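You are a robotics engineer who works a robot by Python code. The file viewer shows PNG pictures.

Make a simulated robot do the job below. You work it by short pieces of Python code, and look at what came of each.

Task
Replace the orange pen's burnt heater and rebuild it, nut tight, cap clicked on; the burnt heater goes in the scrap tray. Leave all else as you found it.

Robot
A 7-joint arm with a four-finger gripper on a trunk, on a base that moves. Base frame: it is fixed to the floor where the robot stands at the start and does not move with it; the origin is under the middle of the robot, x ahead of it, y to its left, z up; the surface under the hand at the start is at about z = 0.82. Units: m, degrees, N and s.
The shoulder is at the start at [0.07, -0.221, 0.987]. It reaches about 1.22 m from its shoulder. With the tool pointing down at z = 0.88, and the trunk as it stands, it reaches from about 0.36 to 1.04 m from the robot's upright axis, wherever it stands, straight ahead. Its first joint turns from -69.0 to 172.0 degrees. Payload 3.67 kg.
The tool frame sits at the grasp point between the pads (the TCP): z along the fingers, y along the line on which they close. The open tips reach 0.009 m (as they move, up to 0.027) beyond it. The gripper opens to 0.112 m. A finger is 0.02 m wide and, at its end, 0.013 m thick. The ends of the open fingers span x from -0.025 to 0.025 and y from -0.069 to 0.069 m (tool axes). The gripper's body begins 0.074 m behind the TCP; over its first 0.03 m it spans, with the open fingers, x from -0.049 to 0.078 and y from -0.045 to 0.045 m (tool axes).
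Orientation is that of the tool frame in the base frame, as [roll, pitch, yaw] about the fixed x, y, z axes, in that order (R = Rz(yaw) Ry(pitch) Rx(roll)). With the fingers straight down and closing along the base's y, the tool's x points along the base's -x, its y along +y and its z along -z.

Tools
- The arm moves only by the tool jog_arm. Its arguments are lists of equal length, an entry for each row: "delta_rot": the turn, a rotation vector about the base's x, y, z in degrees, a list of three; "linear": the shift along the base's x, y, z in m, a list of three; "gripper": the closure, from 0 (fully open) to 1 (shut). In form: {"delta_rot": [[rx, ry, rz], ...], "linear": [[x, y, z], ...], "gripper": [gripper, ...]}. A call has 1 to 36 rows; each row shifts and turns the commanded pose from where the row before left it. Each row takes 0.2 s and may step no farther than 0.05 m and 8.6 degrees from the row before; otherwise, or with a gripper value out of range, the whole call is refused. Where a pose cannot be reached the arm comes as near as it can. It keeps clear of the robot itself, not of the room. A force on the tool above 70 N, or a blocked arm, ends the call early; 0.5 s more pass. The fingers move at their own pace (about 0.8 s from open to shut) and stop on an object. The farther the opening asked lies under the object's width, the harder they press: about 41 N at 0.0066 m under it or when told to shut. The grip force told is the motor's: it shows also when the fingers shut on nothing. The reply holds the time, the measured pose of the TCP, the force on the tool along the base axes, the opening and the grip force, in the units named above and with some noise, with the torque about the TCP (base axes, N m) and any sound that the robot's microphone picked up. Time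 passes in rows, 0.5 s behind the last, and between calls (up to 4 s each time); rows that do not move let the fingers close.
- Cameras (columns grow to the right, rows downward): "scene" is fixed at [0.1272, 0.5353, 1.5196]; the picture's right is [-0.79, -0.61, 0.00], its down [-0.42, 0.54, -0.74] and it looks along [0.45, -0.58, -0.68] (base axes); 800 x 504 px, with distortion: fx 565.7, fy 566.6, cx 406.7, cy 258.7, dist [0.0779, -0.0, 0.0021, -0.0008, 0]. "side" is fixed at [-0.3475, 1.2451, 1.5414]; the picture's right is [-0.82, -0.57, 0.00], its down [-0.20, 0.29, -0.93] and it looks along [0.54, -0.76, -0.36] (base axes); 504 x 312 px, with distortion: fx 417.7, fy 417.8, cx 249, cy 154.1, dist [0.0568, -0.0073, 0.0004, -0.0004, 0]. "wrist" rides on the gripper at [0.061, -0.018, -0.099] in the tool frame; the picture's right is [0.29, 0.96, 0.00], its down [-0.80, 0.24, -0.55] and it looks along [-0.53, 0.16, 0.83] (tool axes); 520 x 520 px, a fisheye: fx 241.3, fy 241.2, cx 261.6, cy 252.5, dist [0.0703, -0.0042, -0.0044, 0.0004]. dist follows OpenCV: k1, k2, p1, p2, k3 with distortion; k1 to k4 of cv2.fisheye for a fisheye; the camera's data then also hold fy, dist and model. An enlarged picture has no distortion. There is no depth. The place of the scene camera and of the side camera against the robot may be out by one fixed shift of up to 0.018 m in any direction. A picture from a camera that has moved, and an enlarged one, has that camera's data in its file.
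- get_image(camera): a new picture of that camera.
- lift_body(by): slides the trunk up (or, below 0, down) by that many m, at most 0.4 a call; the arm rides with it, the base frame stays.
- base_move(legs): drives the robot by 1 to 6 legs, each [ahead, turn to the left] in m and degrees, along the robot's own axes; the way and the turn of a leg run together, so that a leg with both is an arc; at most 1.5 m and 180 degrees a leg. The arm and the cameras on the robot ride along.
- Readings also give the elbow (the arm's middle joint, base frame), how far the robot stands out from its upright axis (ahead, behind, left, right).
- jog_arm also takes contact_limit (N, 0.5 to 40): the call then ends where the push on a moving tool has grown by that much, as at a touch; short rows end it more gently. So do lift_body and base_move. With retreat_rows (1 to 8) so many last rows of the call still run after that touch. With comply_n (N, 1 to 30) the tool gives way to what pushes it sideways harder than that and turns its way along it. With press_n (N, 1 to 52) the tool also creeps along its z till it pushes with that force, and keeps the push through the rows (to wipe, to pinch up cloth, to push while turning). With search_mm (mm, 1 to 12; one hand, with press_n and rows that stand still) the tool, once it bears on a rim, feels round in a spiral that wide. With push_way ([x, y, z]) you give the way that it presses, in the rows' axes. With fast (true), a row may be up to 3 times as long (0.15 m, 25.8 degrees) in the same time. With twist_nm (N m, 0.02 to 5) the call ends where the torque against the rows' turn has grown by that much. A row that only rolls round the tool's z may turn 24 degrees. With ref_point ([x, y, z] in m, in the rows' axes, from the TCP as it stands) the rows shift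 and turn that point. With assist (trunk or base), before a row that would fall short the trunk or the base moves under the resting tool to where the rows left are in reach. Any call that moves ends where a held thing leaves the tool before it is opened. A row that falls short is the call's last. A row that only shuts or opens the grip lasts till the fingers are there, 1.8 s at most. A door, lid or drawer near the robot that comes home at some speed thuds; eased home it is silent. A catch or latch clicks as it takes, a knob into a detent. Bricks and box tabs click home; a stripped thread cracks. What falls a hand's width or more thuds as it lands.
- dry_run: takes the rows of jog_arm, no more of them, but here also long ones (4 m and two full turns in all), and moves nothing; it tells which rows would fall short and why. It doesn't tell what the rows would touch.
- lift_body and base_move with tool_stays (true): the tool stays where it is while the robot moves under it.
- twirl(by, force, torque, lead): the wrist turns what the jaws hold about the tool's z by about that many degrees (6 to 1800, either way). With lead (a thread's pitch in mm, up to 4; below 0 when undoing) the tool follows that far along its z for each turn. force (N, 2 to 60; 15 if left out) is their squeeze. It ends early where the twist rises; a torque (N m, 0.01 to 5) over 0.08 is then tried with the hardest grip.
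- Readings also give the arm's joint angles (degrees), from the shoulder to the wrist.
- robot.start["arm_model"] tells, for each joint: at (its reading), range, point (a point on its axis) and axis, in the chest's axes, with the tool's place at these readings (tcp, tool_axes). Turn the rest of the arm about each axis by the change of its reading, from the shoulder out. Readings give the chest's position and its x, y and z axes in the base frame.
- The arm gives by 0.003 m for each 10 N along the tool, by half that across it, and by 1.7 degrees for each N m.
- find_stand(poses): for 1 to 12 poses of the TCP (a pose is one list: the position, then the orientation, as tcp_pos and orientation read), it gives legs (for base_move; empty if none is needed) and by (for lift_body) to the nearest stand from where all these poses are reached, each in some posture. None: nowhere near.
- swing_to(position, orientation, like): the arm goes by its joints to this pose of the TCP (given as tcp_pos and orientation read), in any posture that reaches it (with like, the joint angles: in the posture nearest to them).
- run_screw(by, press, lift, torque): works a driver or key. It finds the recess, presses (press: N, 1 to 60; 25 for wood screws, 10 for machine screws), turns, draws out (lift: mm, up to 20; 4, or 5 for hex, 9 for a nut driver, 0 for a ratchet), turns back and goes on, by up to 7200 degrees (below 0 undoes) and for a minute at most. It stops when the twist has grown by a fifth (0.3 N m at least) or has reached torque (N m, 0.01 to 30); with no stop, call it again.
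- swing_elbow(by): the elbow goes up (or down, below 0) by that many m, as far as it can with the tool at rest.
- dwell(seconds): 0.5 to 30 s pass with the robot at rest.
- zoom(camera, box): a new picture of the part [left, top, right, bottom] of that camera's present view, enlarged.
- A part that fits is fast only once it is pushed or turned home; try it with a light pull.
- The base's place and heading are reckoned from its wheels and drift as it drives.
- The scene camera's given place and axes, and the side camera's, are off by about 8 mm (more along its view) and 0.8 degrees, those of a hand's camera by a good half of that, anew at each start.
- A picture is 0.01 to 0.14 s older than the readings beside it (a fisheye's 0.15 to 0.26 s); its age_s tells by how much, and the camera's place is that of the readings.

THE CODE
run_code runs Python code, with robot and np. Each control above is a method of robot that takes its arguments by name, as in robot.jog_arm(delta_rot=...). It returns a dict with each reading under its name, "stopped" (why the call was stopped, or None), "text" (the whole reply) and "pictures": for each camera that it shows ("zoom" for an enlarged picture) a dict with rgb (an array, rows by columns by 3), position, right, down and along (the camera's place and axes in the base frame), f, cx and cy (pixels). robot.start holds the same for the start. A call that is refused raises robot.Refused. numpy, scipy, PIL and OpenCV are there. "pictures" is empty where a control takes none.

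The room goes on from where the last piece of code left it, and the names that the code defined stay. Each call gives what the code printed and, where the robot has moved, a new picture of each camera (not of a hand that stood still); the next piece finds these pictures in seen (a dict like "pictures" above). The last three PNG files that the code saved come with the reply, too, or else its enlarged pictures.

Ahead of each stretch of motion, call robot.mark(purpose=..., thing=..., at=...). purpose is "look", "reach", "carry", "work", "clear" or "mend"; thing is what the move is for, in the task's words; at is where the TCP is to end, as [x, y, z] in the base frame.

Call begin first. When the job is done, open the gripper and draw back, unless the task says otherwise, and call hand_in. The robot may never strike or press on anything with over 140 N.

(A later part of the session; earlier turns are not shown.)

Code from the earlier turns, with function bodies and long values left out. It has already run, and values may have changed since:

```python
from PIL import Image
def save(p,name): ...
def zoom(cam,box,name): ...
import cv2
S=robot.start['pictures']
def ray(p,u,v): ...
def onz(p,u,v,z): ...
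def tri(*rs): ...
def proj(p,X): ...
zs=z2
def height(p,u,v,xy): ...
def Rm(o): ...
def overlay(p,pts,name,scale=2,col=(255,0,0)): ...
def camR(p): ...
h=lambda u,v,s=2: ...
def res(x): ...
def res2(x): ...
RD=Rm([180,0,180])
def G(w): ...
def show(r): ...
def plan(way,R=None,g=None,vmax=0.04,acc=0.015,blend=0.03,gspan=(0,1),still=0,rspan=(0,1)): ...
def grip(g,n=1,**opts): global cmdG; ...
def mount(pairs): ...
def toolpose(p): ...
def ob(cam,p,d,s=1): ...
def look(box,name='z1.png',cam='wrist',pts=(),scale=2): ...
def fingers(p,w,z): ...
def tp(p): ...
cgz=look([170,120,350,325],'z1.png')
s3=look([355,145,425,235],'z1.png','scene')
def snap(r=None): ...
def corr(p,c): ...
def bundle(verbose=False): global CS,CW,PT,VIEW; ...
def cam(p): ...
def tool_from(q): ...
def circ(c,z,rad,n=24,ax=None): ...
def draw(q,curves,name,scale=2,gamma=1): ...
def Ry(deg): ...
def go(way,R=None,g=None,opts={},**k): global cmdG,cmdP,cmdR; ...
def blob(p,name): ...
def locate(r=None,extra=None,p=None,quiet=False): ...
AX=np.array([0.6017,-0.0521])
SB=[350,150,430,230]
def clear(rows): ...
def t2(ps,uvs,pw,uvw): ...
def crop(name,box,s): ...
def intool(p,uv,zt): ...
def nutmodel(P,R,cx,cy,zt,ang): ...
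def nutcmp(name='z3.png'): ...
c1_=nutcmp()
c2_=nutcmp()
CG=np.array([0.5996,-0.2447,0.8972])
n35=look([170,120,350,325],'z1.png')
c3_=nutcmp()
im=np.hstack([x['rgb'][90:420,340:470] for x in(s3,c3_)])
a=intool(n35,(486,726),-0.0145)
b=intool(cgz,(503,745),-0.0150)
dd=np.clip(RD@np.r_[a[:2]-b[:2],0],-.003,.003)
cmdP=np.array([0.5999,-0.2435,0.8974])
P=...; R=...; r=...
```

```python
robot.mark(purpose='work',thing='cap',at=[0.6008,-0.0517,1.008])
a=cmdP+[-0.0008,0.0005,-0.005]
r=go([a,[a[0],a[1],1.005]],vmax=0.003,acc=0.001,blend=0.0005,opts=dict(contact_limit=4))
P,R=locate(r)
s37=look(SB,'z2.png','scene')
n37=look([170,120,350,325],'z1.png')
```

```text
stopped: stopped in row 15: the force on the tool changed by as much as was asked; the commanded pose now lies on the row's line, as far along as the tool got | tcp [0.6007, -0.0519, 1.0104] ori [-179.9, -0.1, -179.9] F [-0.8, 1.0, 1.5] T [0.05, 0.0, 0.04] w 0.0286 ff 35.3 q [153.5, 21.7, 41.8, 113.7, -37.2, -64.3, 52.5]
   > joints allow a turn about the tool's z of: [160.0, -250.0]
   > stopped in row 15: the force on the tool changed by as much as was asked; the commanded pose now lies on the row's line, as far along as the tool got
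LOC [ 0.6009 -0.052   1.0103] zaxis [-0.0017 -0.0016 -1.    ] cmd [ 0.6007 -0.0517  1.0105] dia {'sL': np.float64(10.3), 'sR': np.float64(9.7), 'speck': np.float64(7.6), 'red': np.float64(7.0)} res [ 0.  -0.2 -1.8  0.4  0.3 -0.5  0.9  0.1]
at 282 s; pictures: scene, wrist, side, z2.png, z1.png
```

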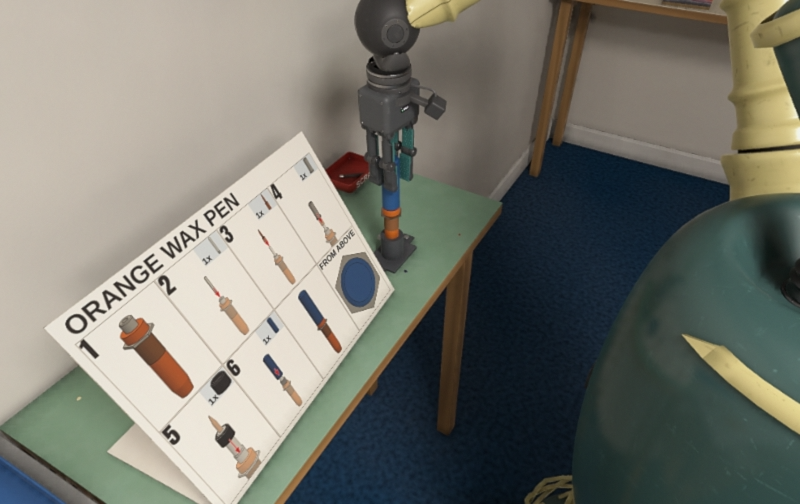

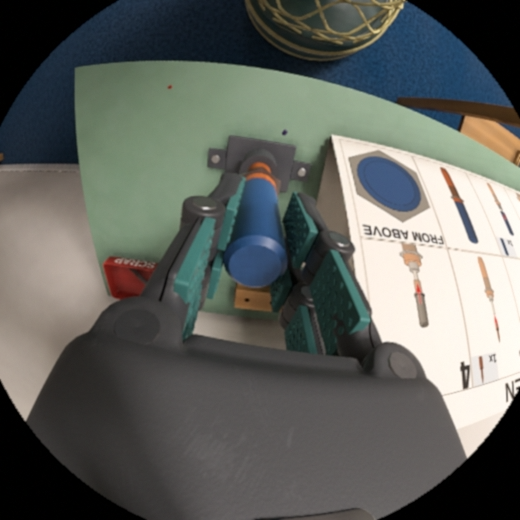

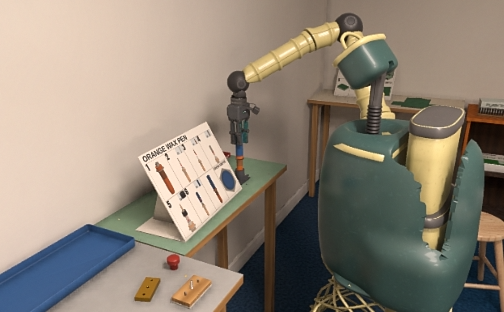

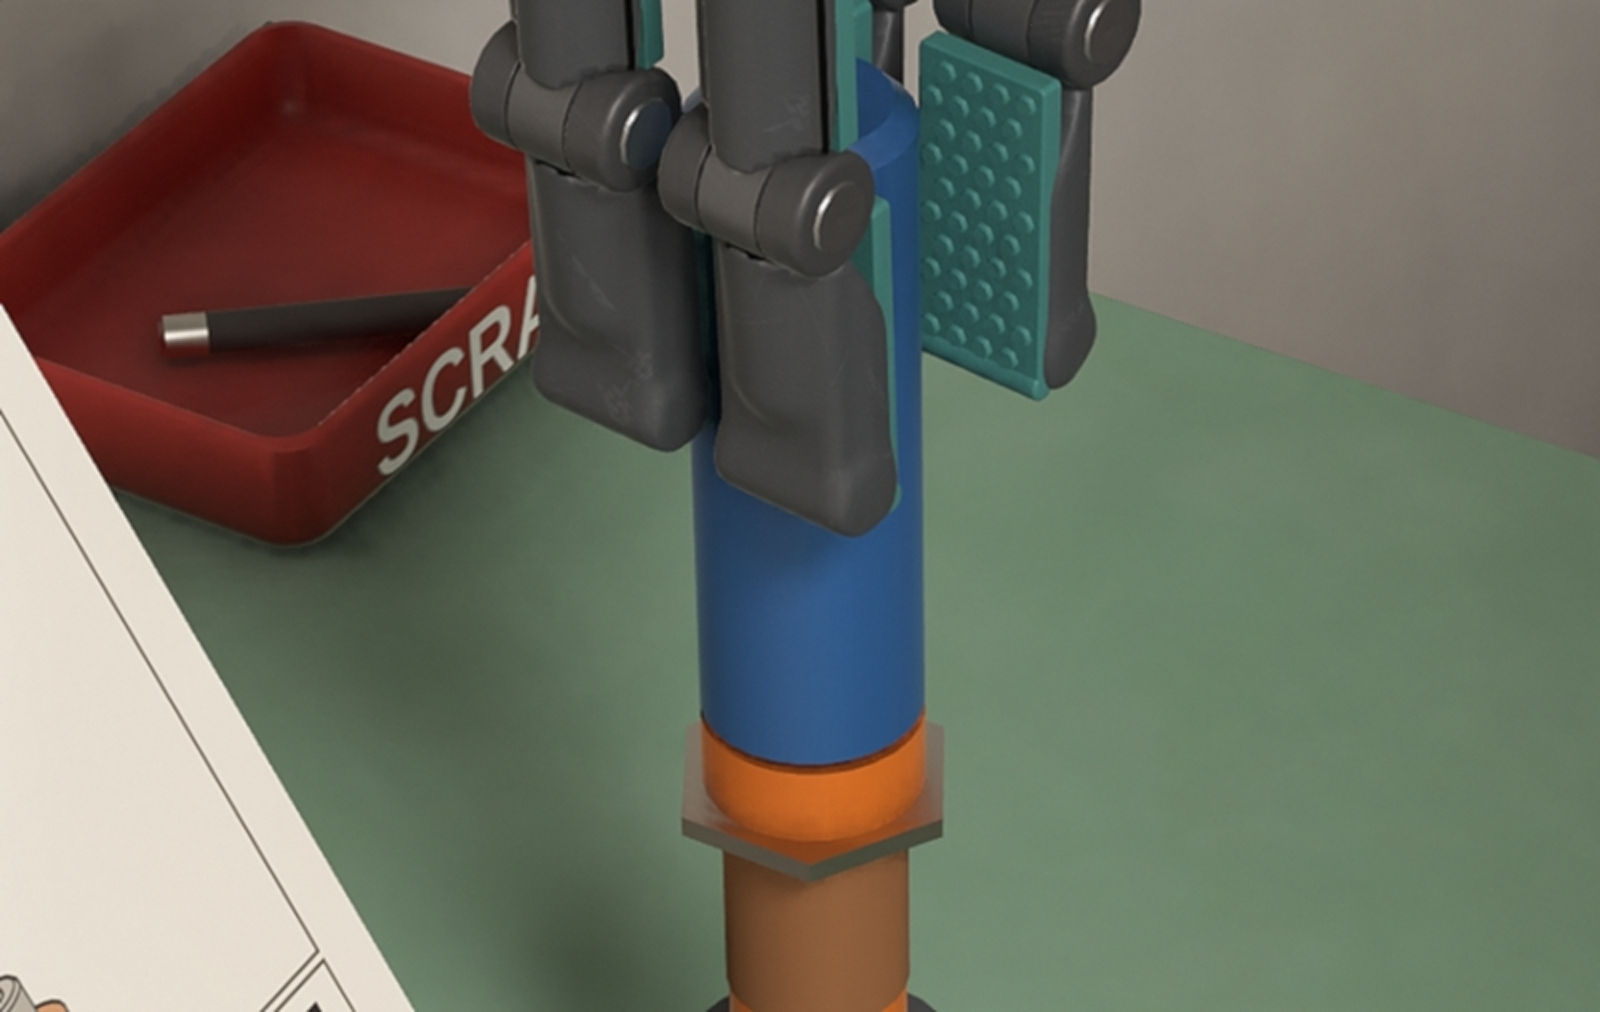

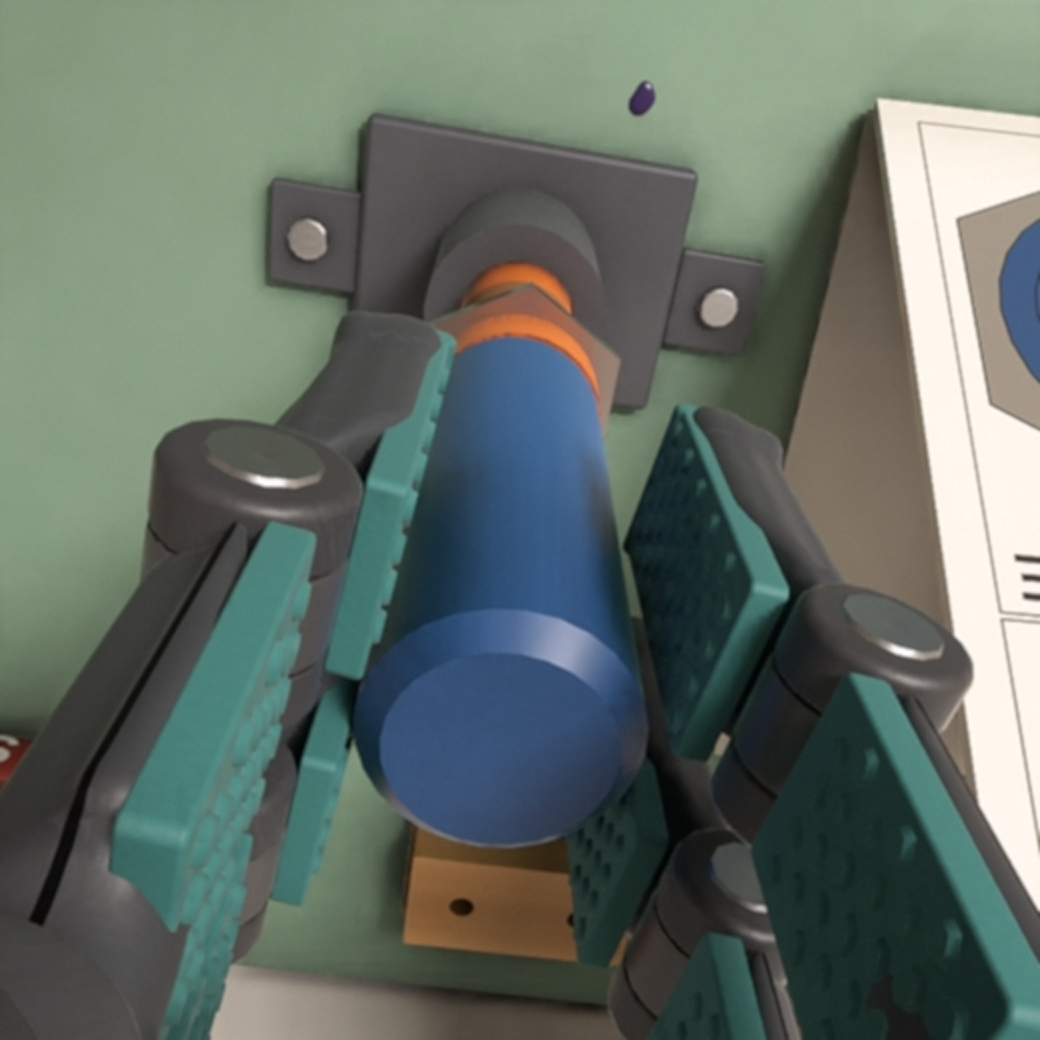

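```python
robot.mark(purpose='work',thing='cap',at=[0.6008,-0.0517,1.008])
r=go([cmdP+[0,0.0002,-0.011]],vmax=0.001,acc=0.001,opts=dict(contact_limit=20))
P,R=locate(r)
s38=look(SB,'z2.png','scene')
n38=look([170,120,350,325],'z1.png')
```

```text
stopped: stopped in row 13: the force on the tool changed by as much as was asked; the commanded pose now lies on the row's line, as far along as the tool got | tcp [0.6008, -0.0509, 1.0096] ori [-180.0, 0.2, -179.8] F [-0.2, 0.9, -0.4] T [0.04, 0.0, 0.02] w 0.0286 ff 34.5 q [153.7, 21.6, 41.5, 114.0, -37.2, -63.7, 52.5]
   > joints allow a turn about the tool's z of: [160.0, -250.0]
   > heard: snap
   > stopped in row 13: the force on the tool changed by as much as was asked; the commanded pose now lies on the row's line, as far along as the tool got
LOC [ 0.6005 -0.0518  1.0085] zaxis [ 0.0038 -0.0002 -1.    ] cmd [ 0.6007 -0.0517  1.0087] dia {'sL': np.float64(10.3), 'sR': np.float64(9.7), 'speck': np.float64(7.6), 'red': np.float64(7.0)} res [ 0.1  0.2 -1.2  0.2  0.4 -0.9  0.8  0.2]
at 285 s; pictures: scene, wrist, side, z2.png, z1.png
```

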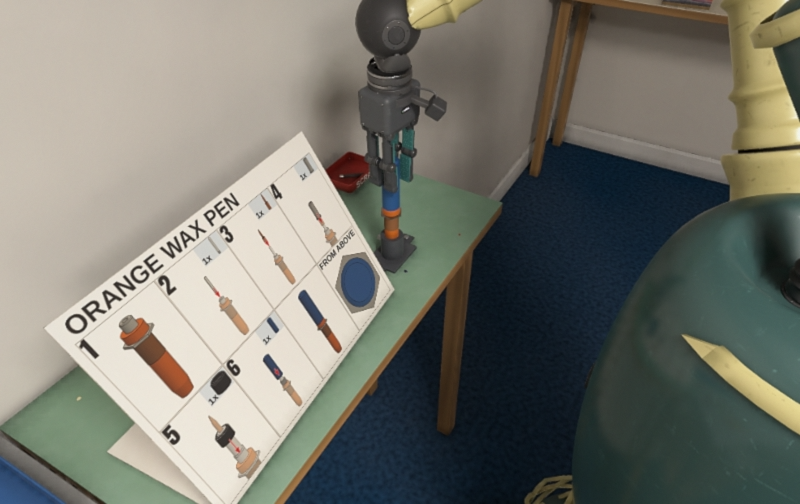

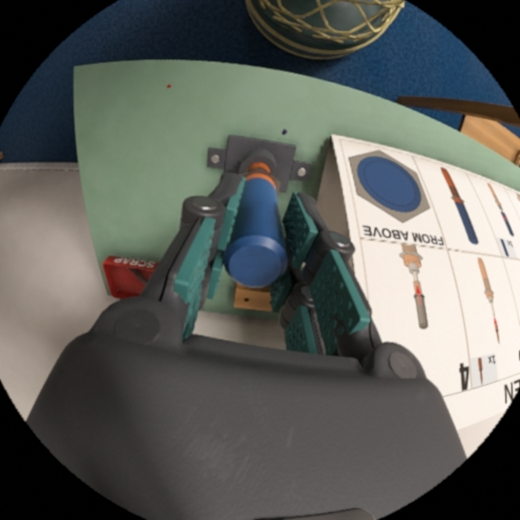

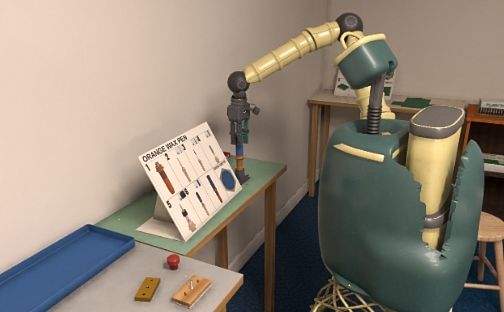

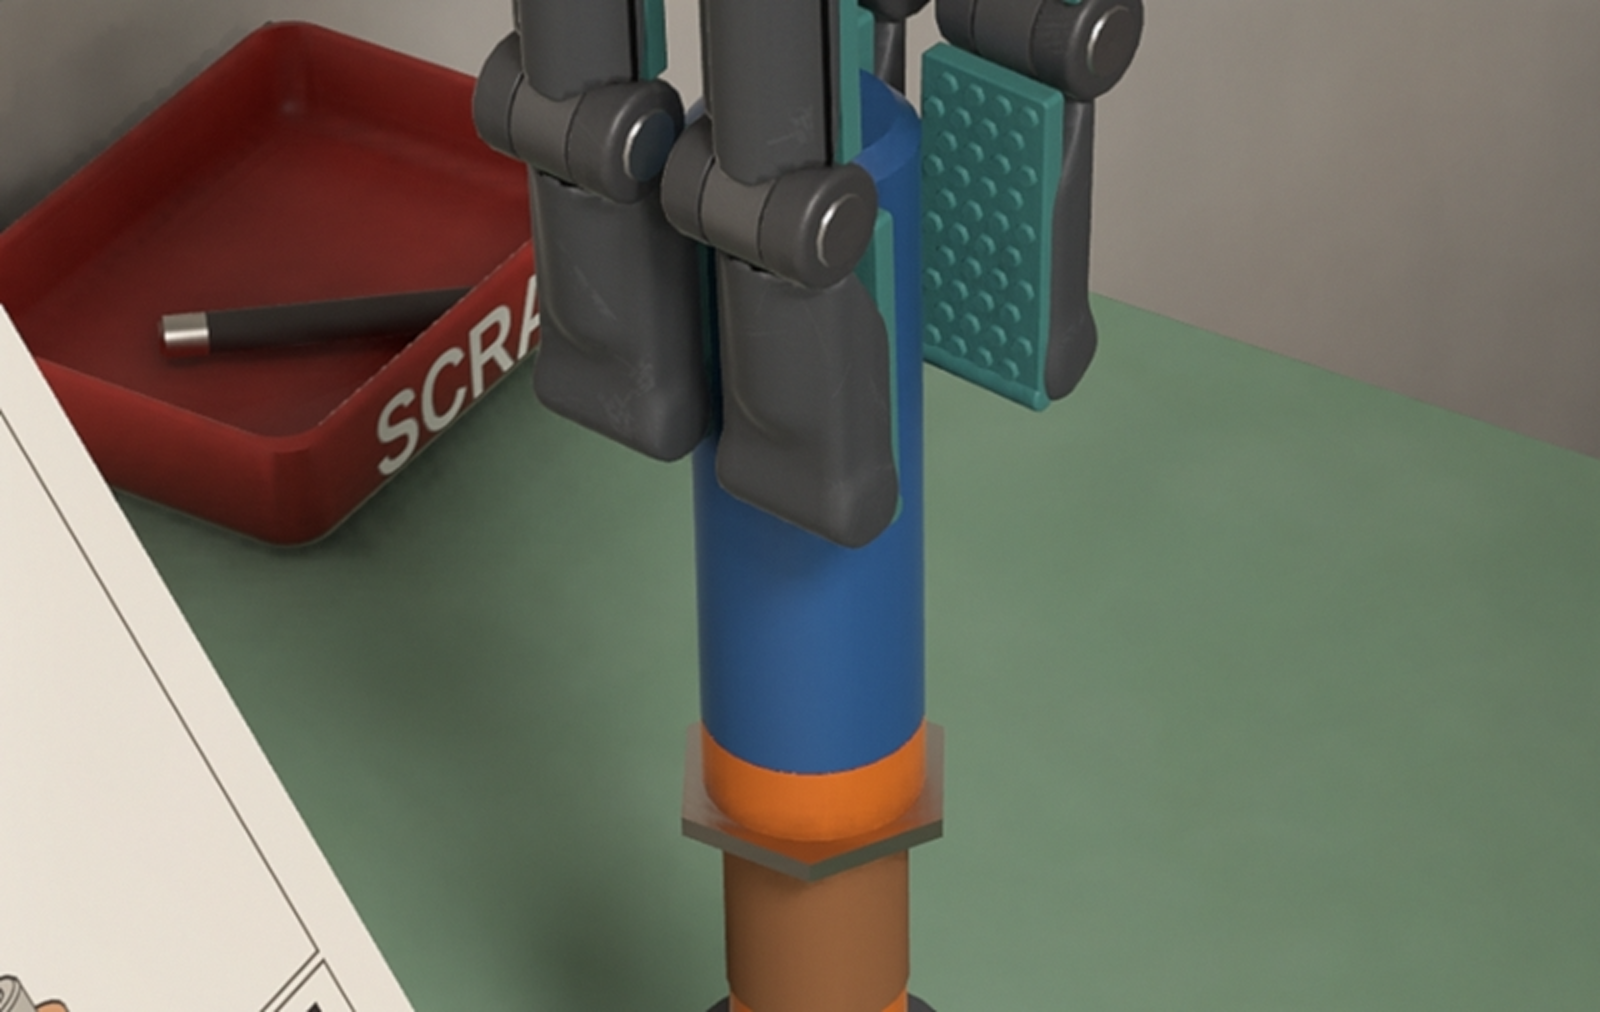

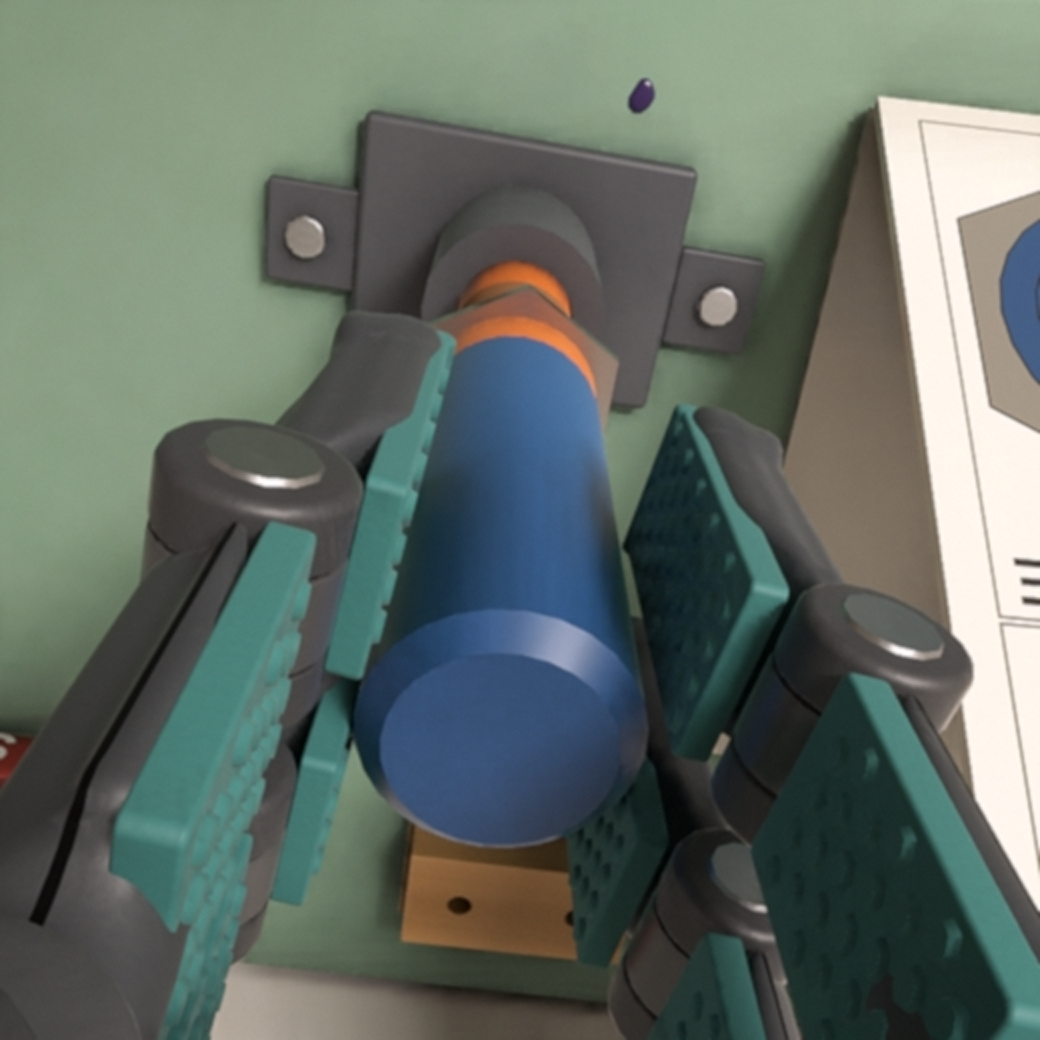

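```python
robot.mark(purpose='work',thing='cap',at=(cmdP+[0,0,.0008]).tolist())
r=go([cmdP+[0,0,0.0008]],vmax=0.0004,acc=0.001,still=3)
s39=look(SB,'z2.png','scene')
```

```text
stopped: None | tcp [0.6008, -0.0509, 1.0096] ori [-180.0, 0.2, -179.8] F [0.3, 1.5, -0.6] T [0.01, 0.05, 0.07] w 0.0286 ff 34.6 q [153.7, 21.6, 41.5, 114.0, -37.2, -63.7, 52.4]
   > mean force: [-0.09, 1.1, 0.11]
   > joints allow a turn about the tool's z of: [160.0, -250.0]
at 286 s; pictures: scene, wrist, side, z2.png
```

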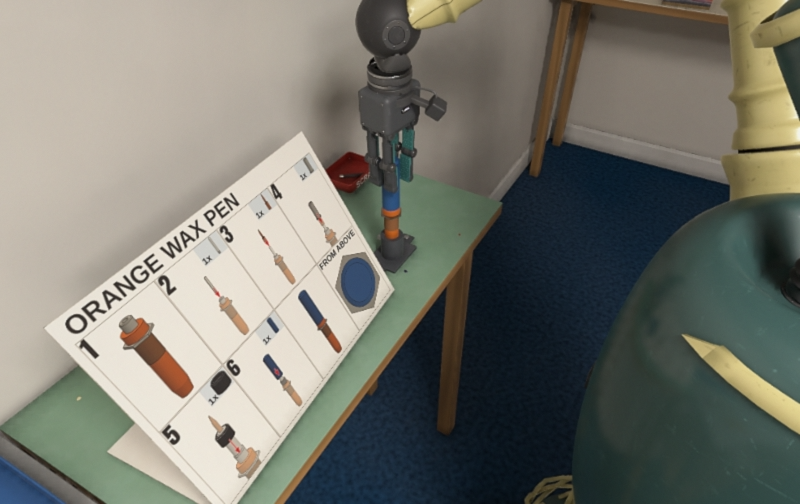

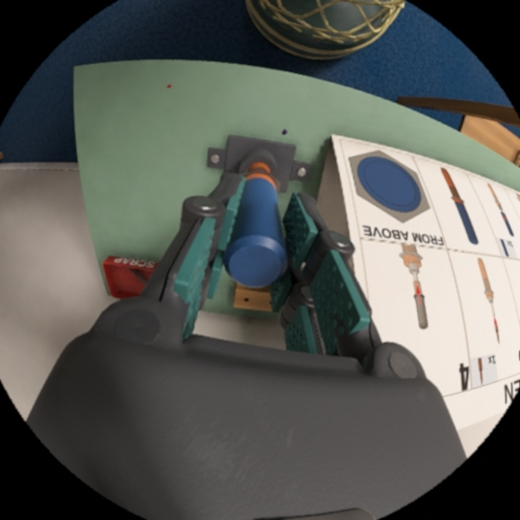

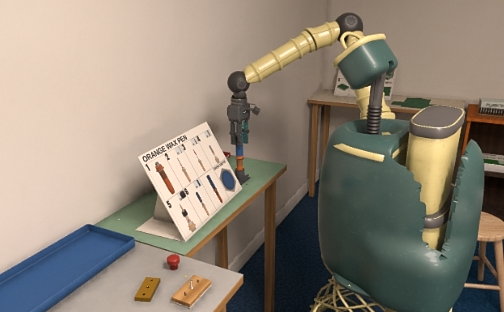

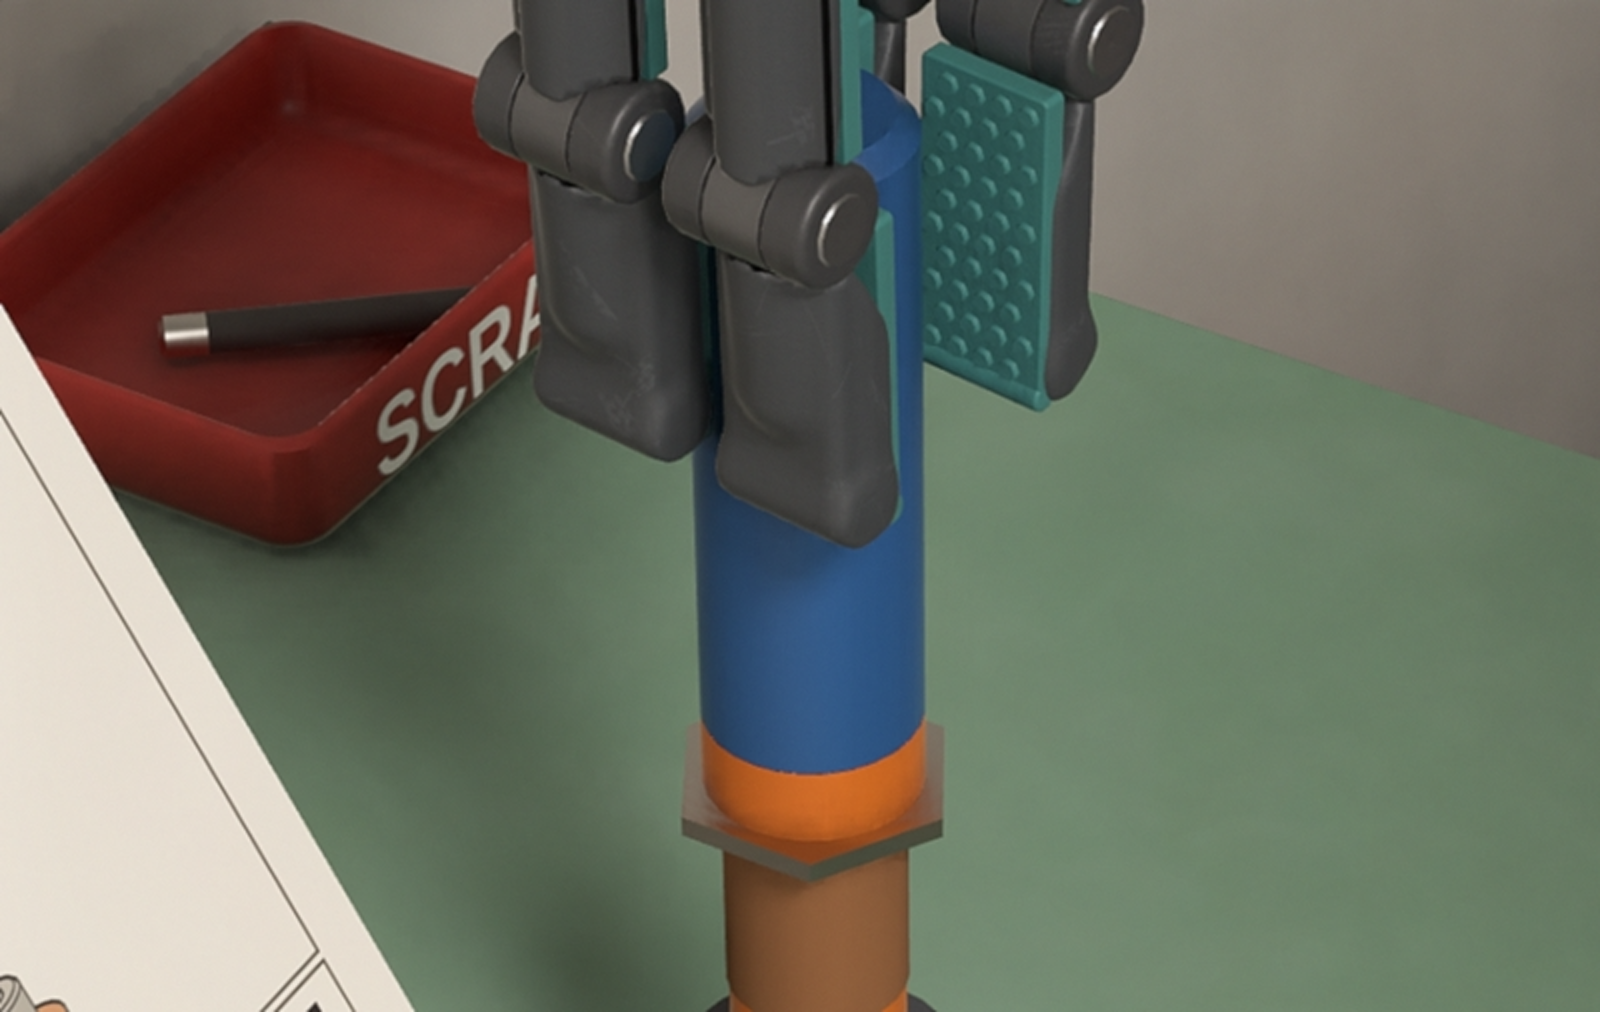

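```python
robot.mark(purpose='work',thing='cap',at=(cmdP+[0,0,.001]).tolist())
r=go([cmdP+[0,0,0.0024]],vmax=0.0003,acc=0.001,opts=dict(contact_limit=2))
s40=look(SB,'z2.png','scene')
```

```text
stopped: stopped in row 2: the force on the tool changed by as much as was asked; the commanded pose now lies on the row's line, as far along as the tool got | tcp [0.6008, -0.0509, 1.0096] ori [-180.0, 0.2, -179.7] F [-1.0, 1.3, -0.3] T [0.03, 0.05, 0.06] w 0.0286 ff 34.8 q [153.7, 21.6, 41.5, 114.0, -37.2, -63.7, 52.4]
   > joints allow a turn about the tool's z of: [160.0, -250.0]
   > stopped in row 2: the force on the tool changed by as much as was asked; the commanded pose now lies on the row's line, as far along as the tool got
at 287 s; pictures: scene, wrist, side, z2.png
```

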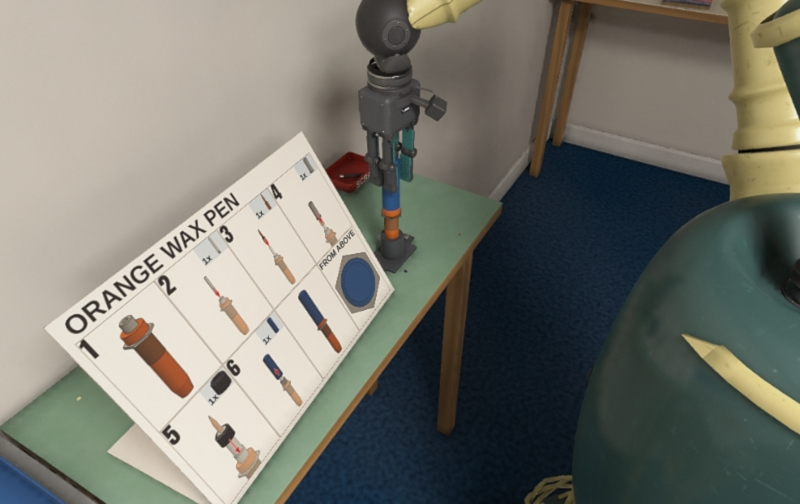

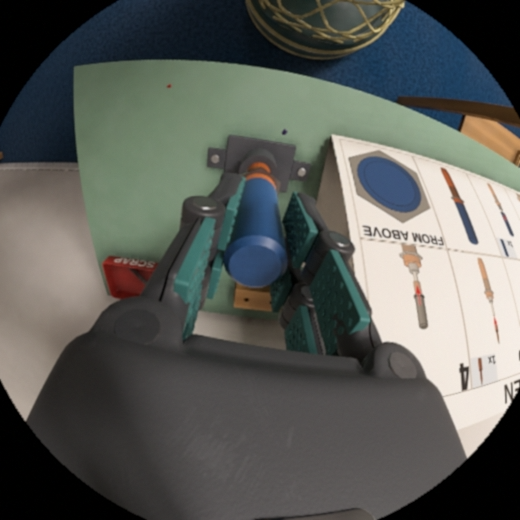

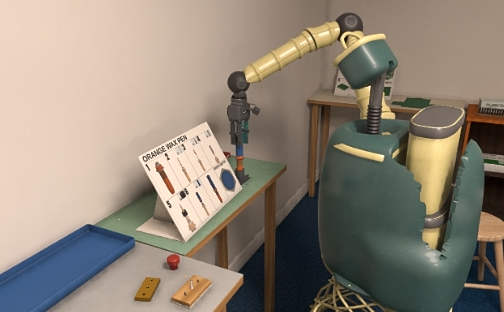

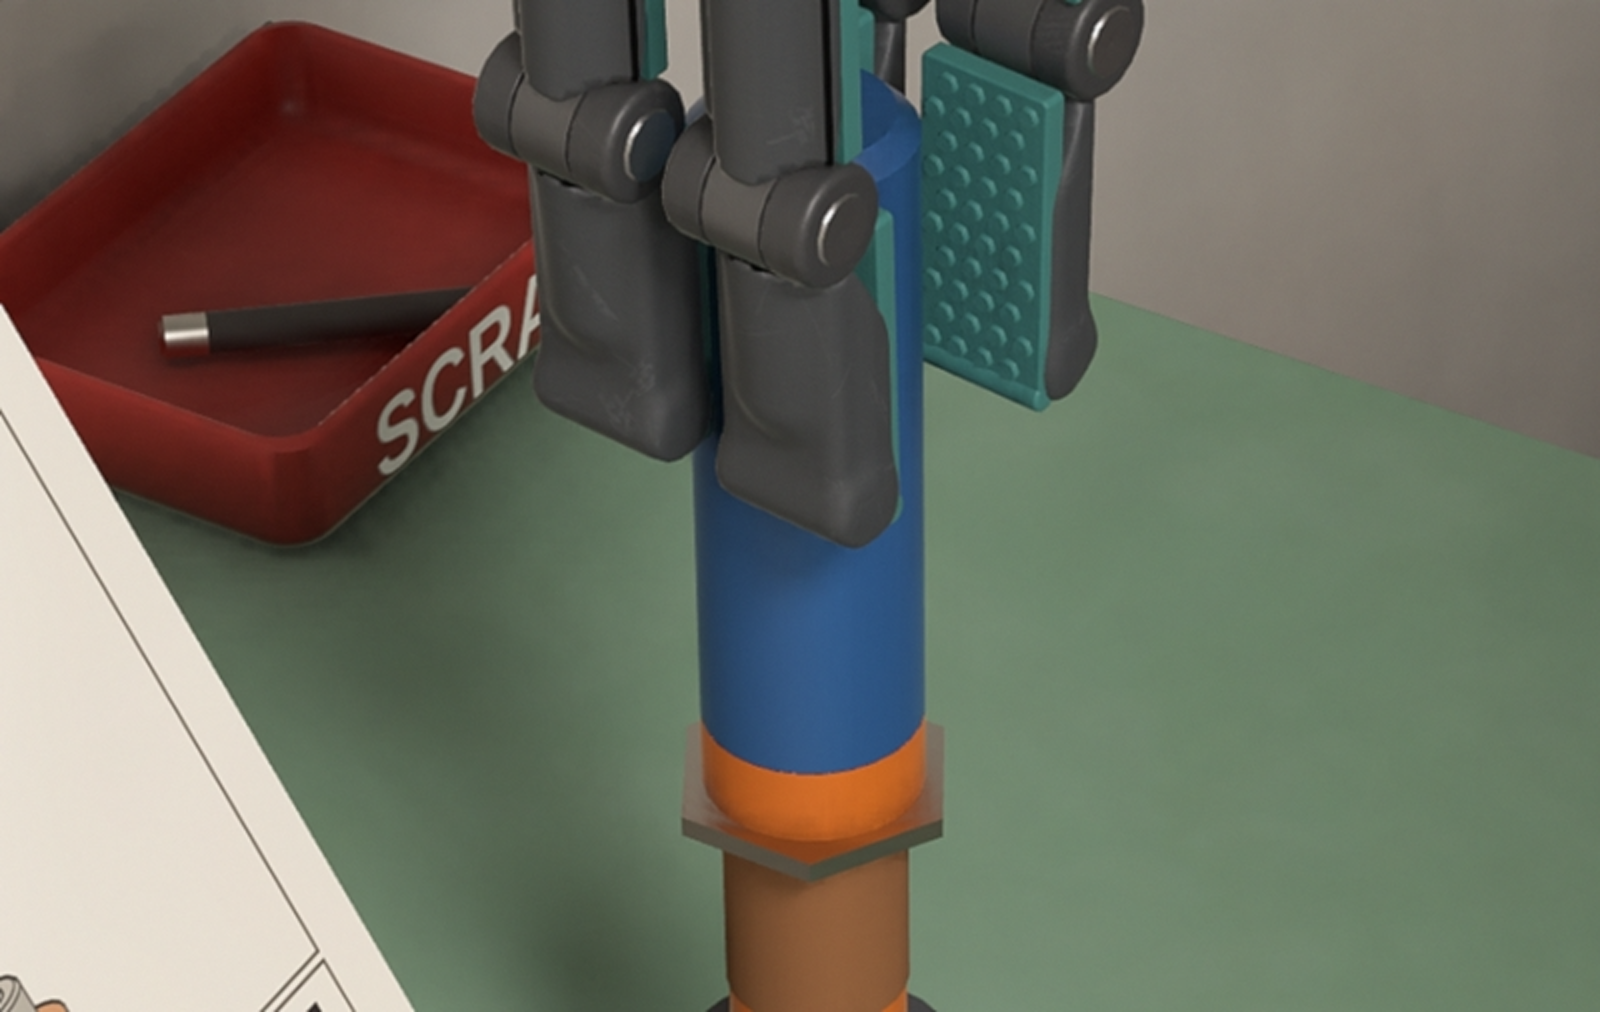

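```python
END=[0.57,-0.08,1.13]
robot.mark(purpose='clear',thing='cap',at=END)
r=grip([G(0.029),G(0.036),G(0.046)])
r=go([[cmdP[0],cmdP[1],1.09],END],g=0.0,gspan=(0.1,1),acc=0.01,vmax=0.03)
e1=look([320,140,440,280],'z1.png','scene')
Image.fromarray(np.vstack([zs['rgb'],e1['rgb']])).save('z1.png')
full=robot.get_image(camera='scene')['pictures']['scene']
Image.fromarray(np.clip(np.abs(full['rgb'].astype(int)-S['scene']['rgb'])*3,0,255).astype(np.uint8)).save('z2.png')
e2=look([100,120,340,330],'z3.png')
```

```text
stopped: None | tcp [0.6, -0.0518, 1.0089] ori [179.9, 0.1, -179.7] F [0.0, -0.1, -0.3] T [-0.01, 0.02, -0.03] w 0.0459 ff 0.0 q [153.7, 21.7, 41.5, 114.0, -37.2, -63.7, 52.3]
   > mean force: [-0.11, 0.05, -0.15]
   > joints allow a turn about the tool's z of: [160.0, -250.0]
stopped: None | tcp [0.5698, -0.0807, 1.1304] ori [-179.9, -0.1, -179.7] F [-0.3, 0.8, 0.8] T [-0.03, 0.02, 0.01] w 0.1119 ff 0.0 q [158.2, 28.8, 48.8, 109.9, -35.7, -79.2, 52.7]
   > joints allow a turn about the tool's z of: [130.0, -250.0]
at 290 s; pictures: scene, wrist, side, z1.png, z2.png, z3.png
```

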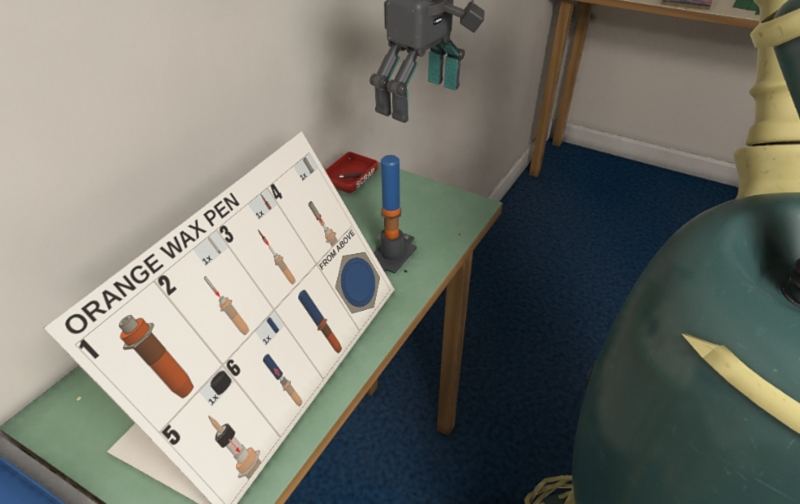

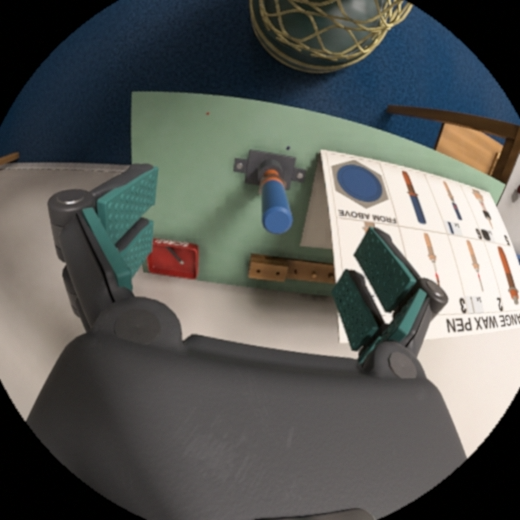

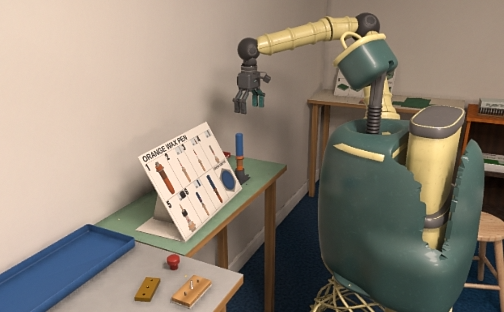

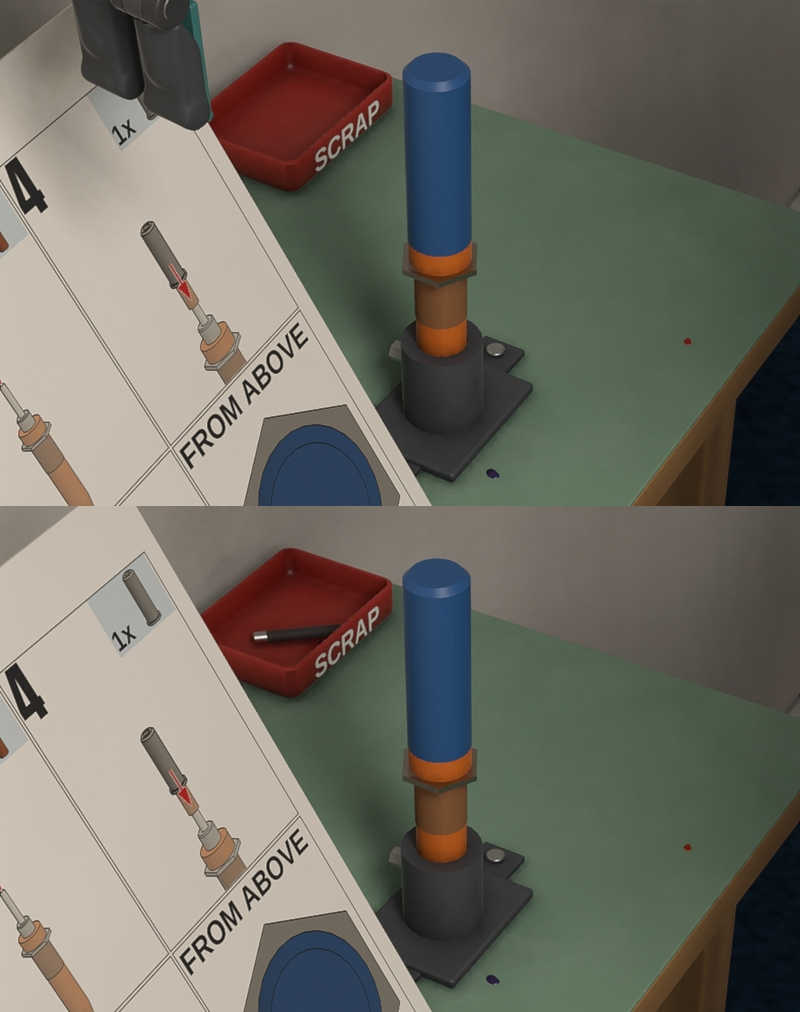

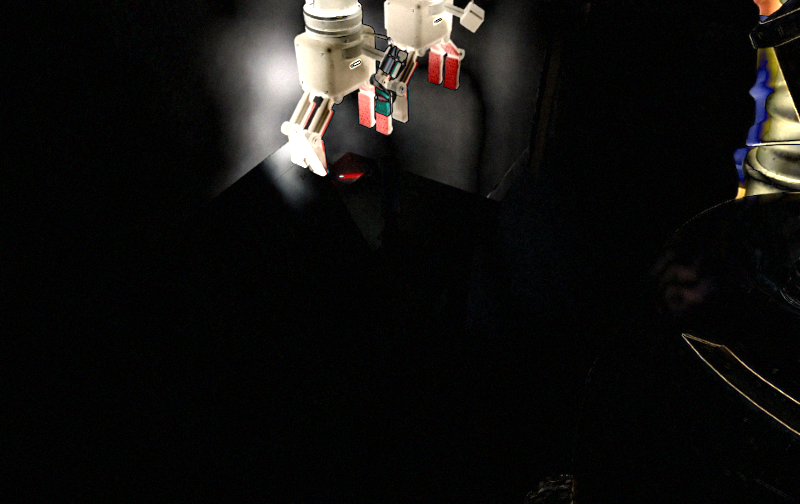

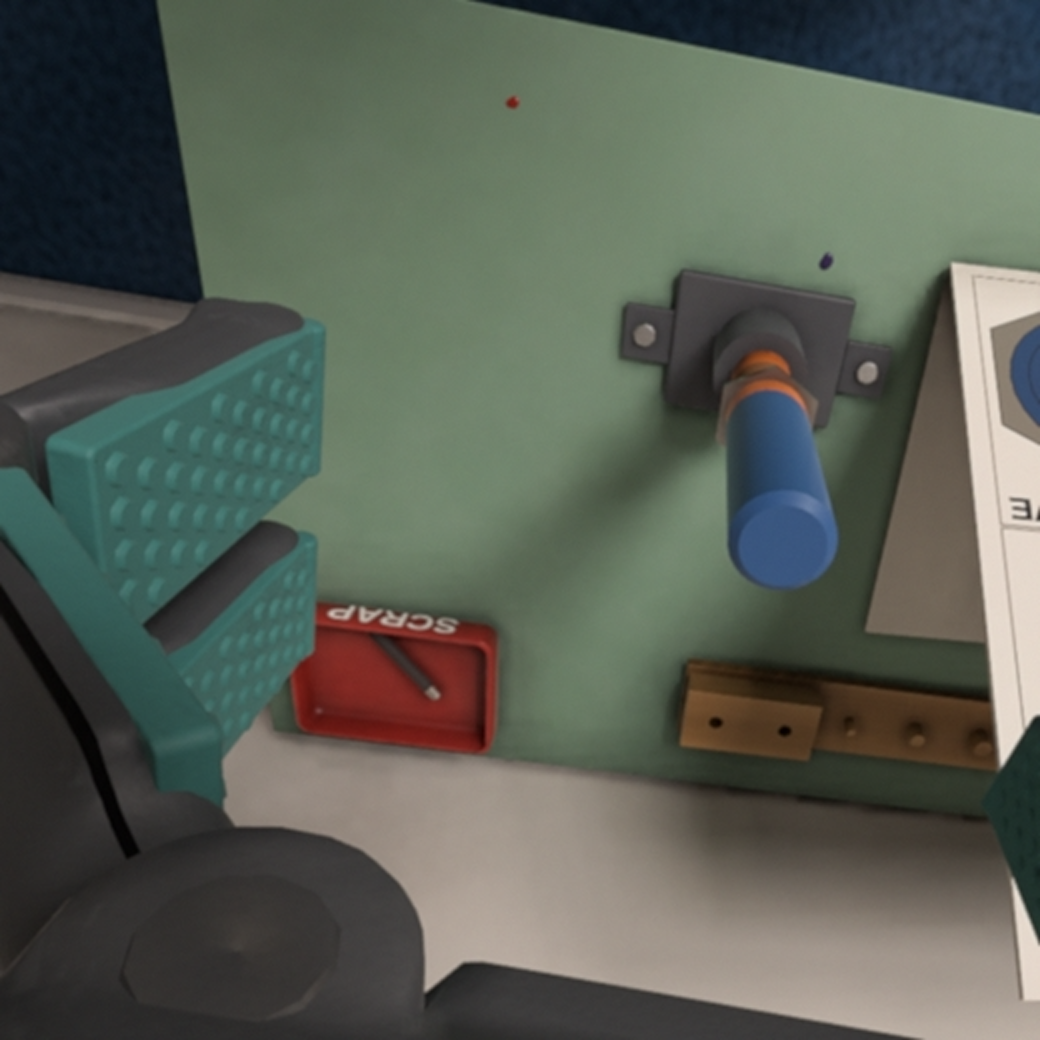

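Request:
hand_in()

```text
Handed in.
```

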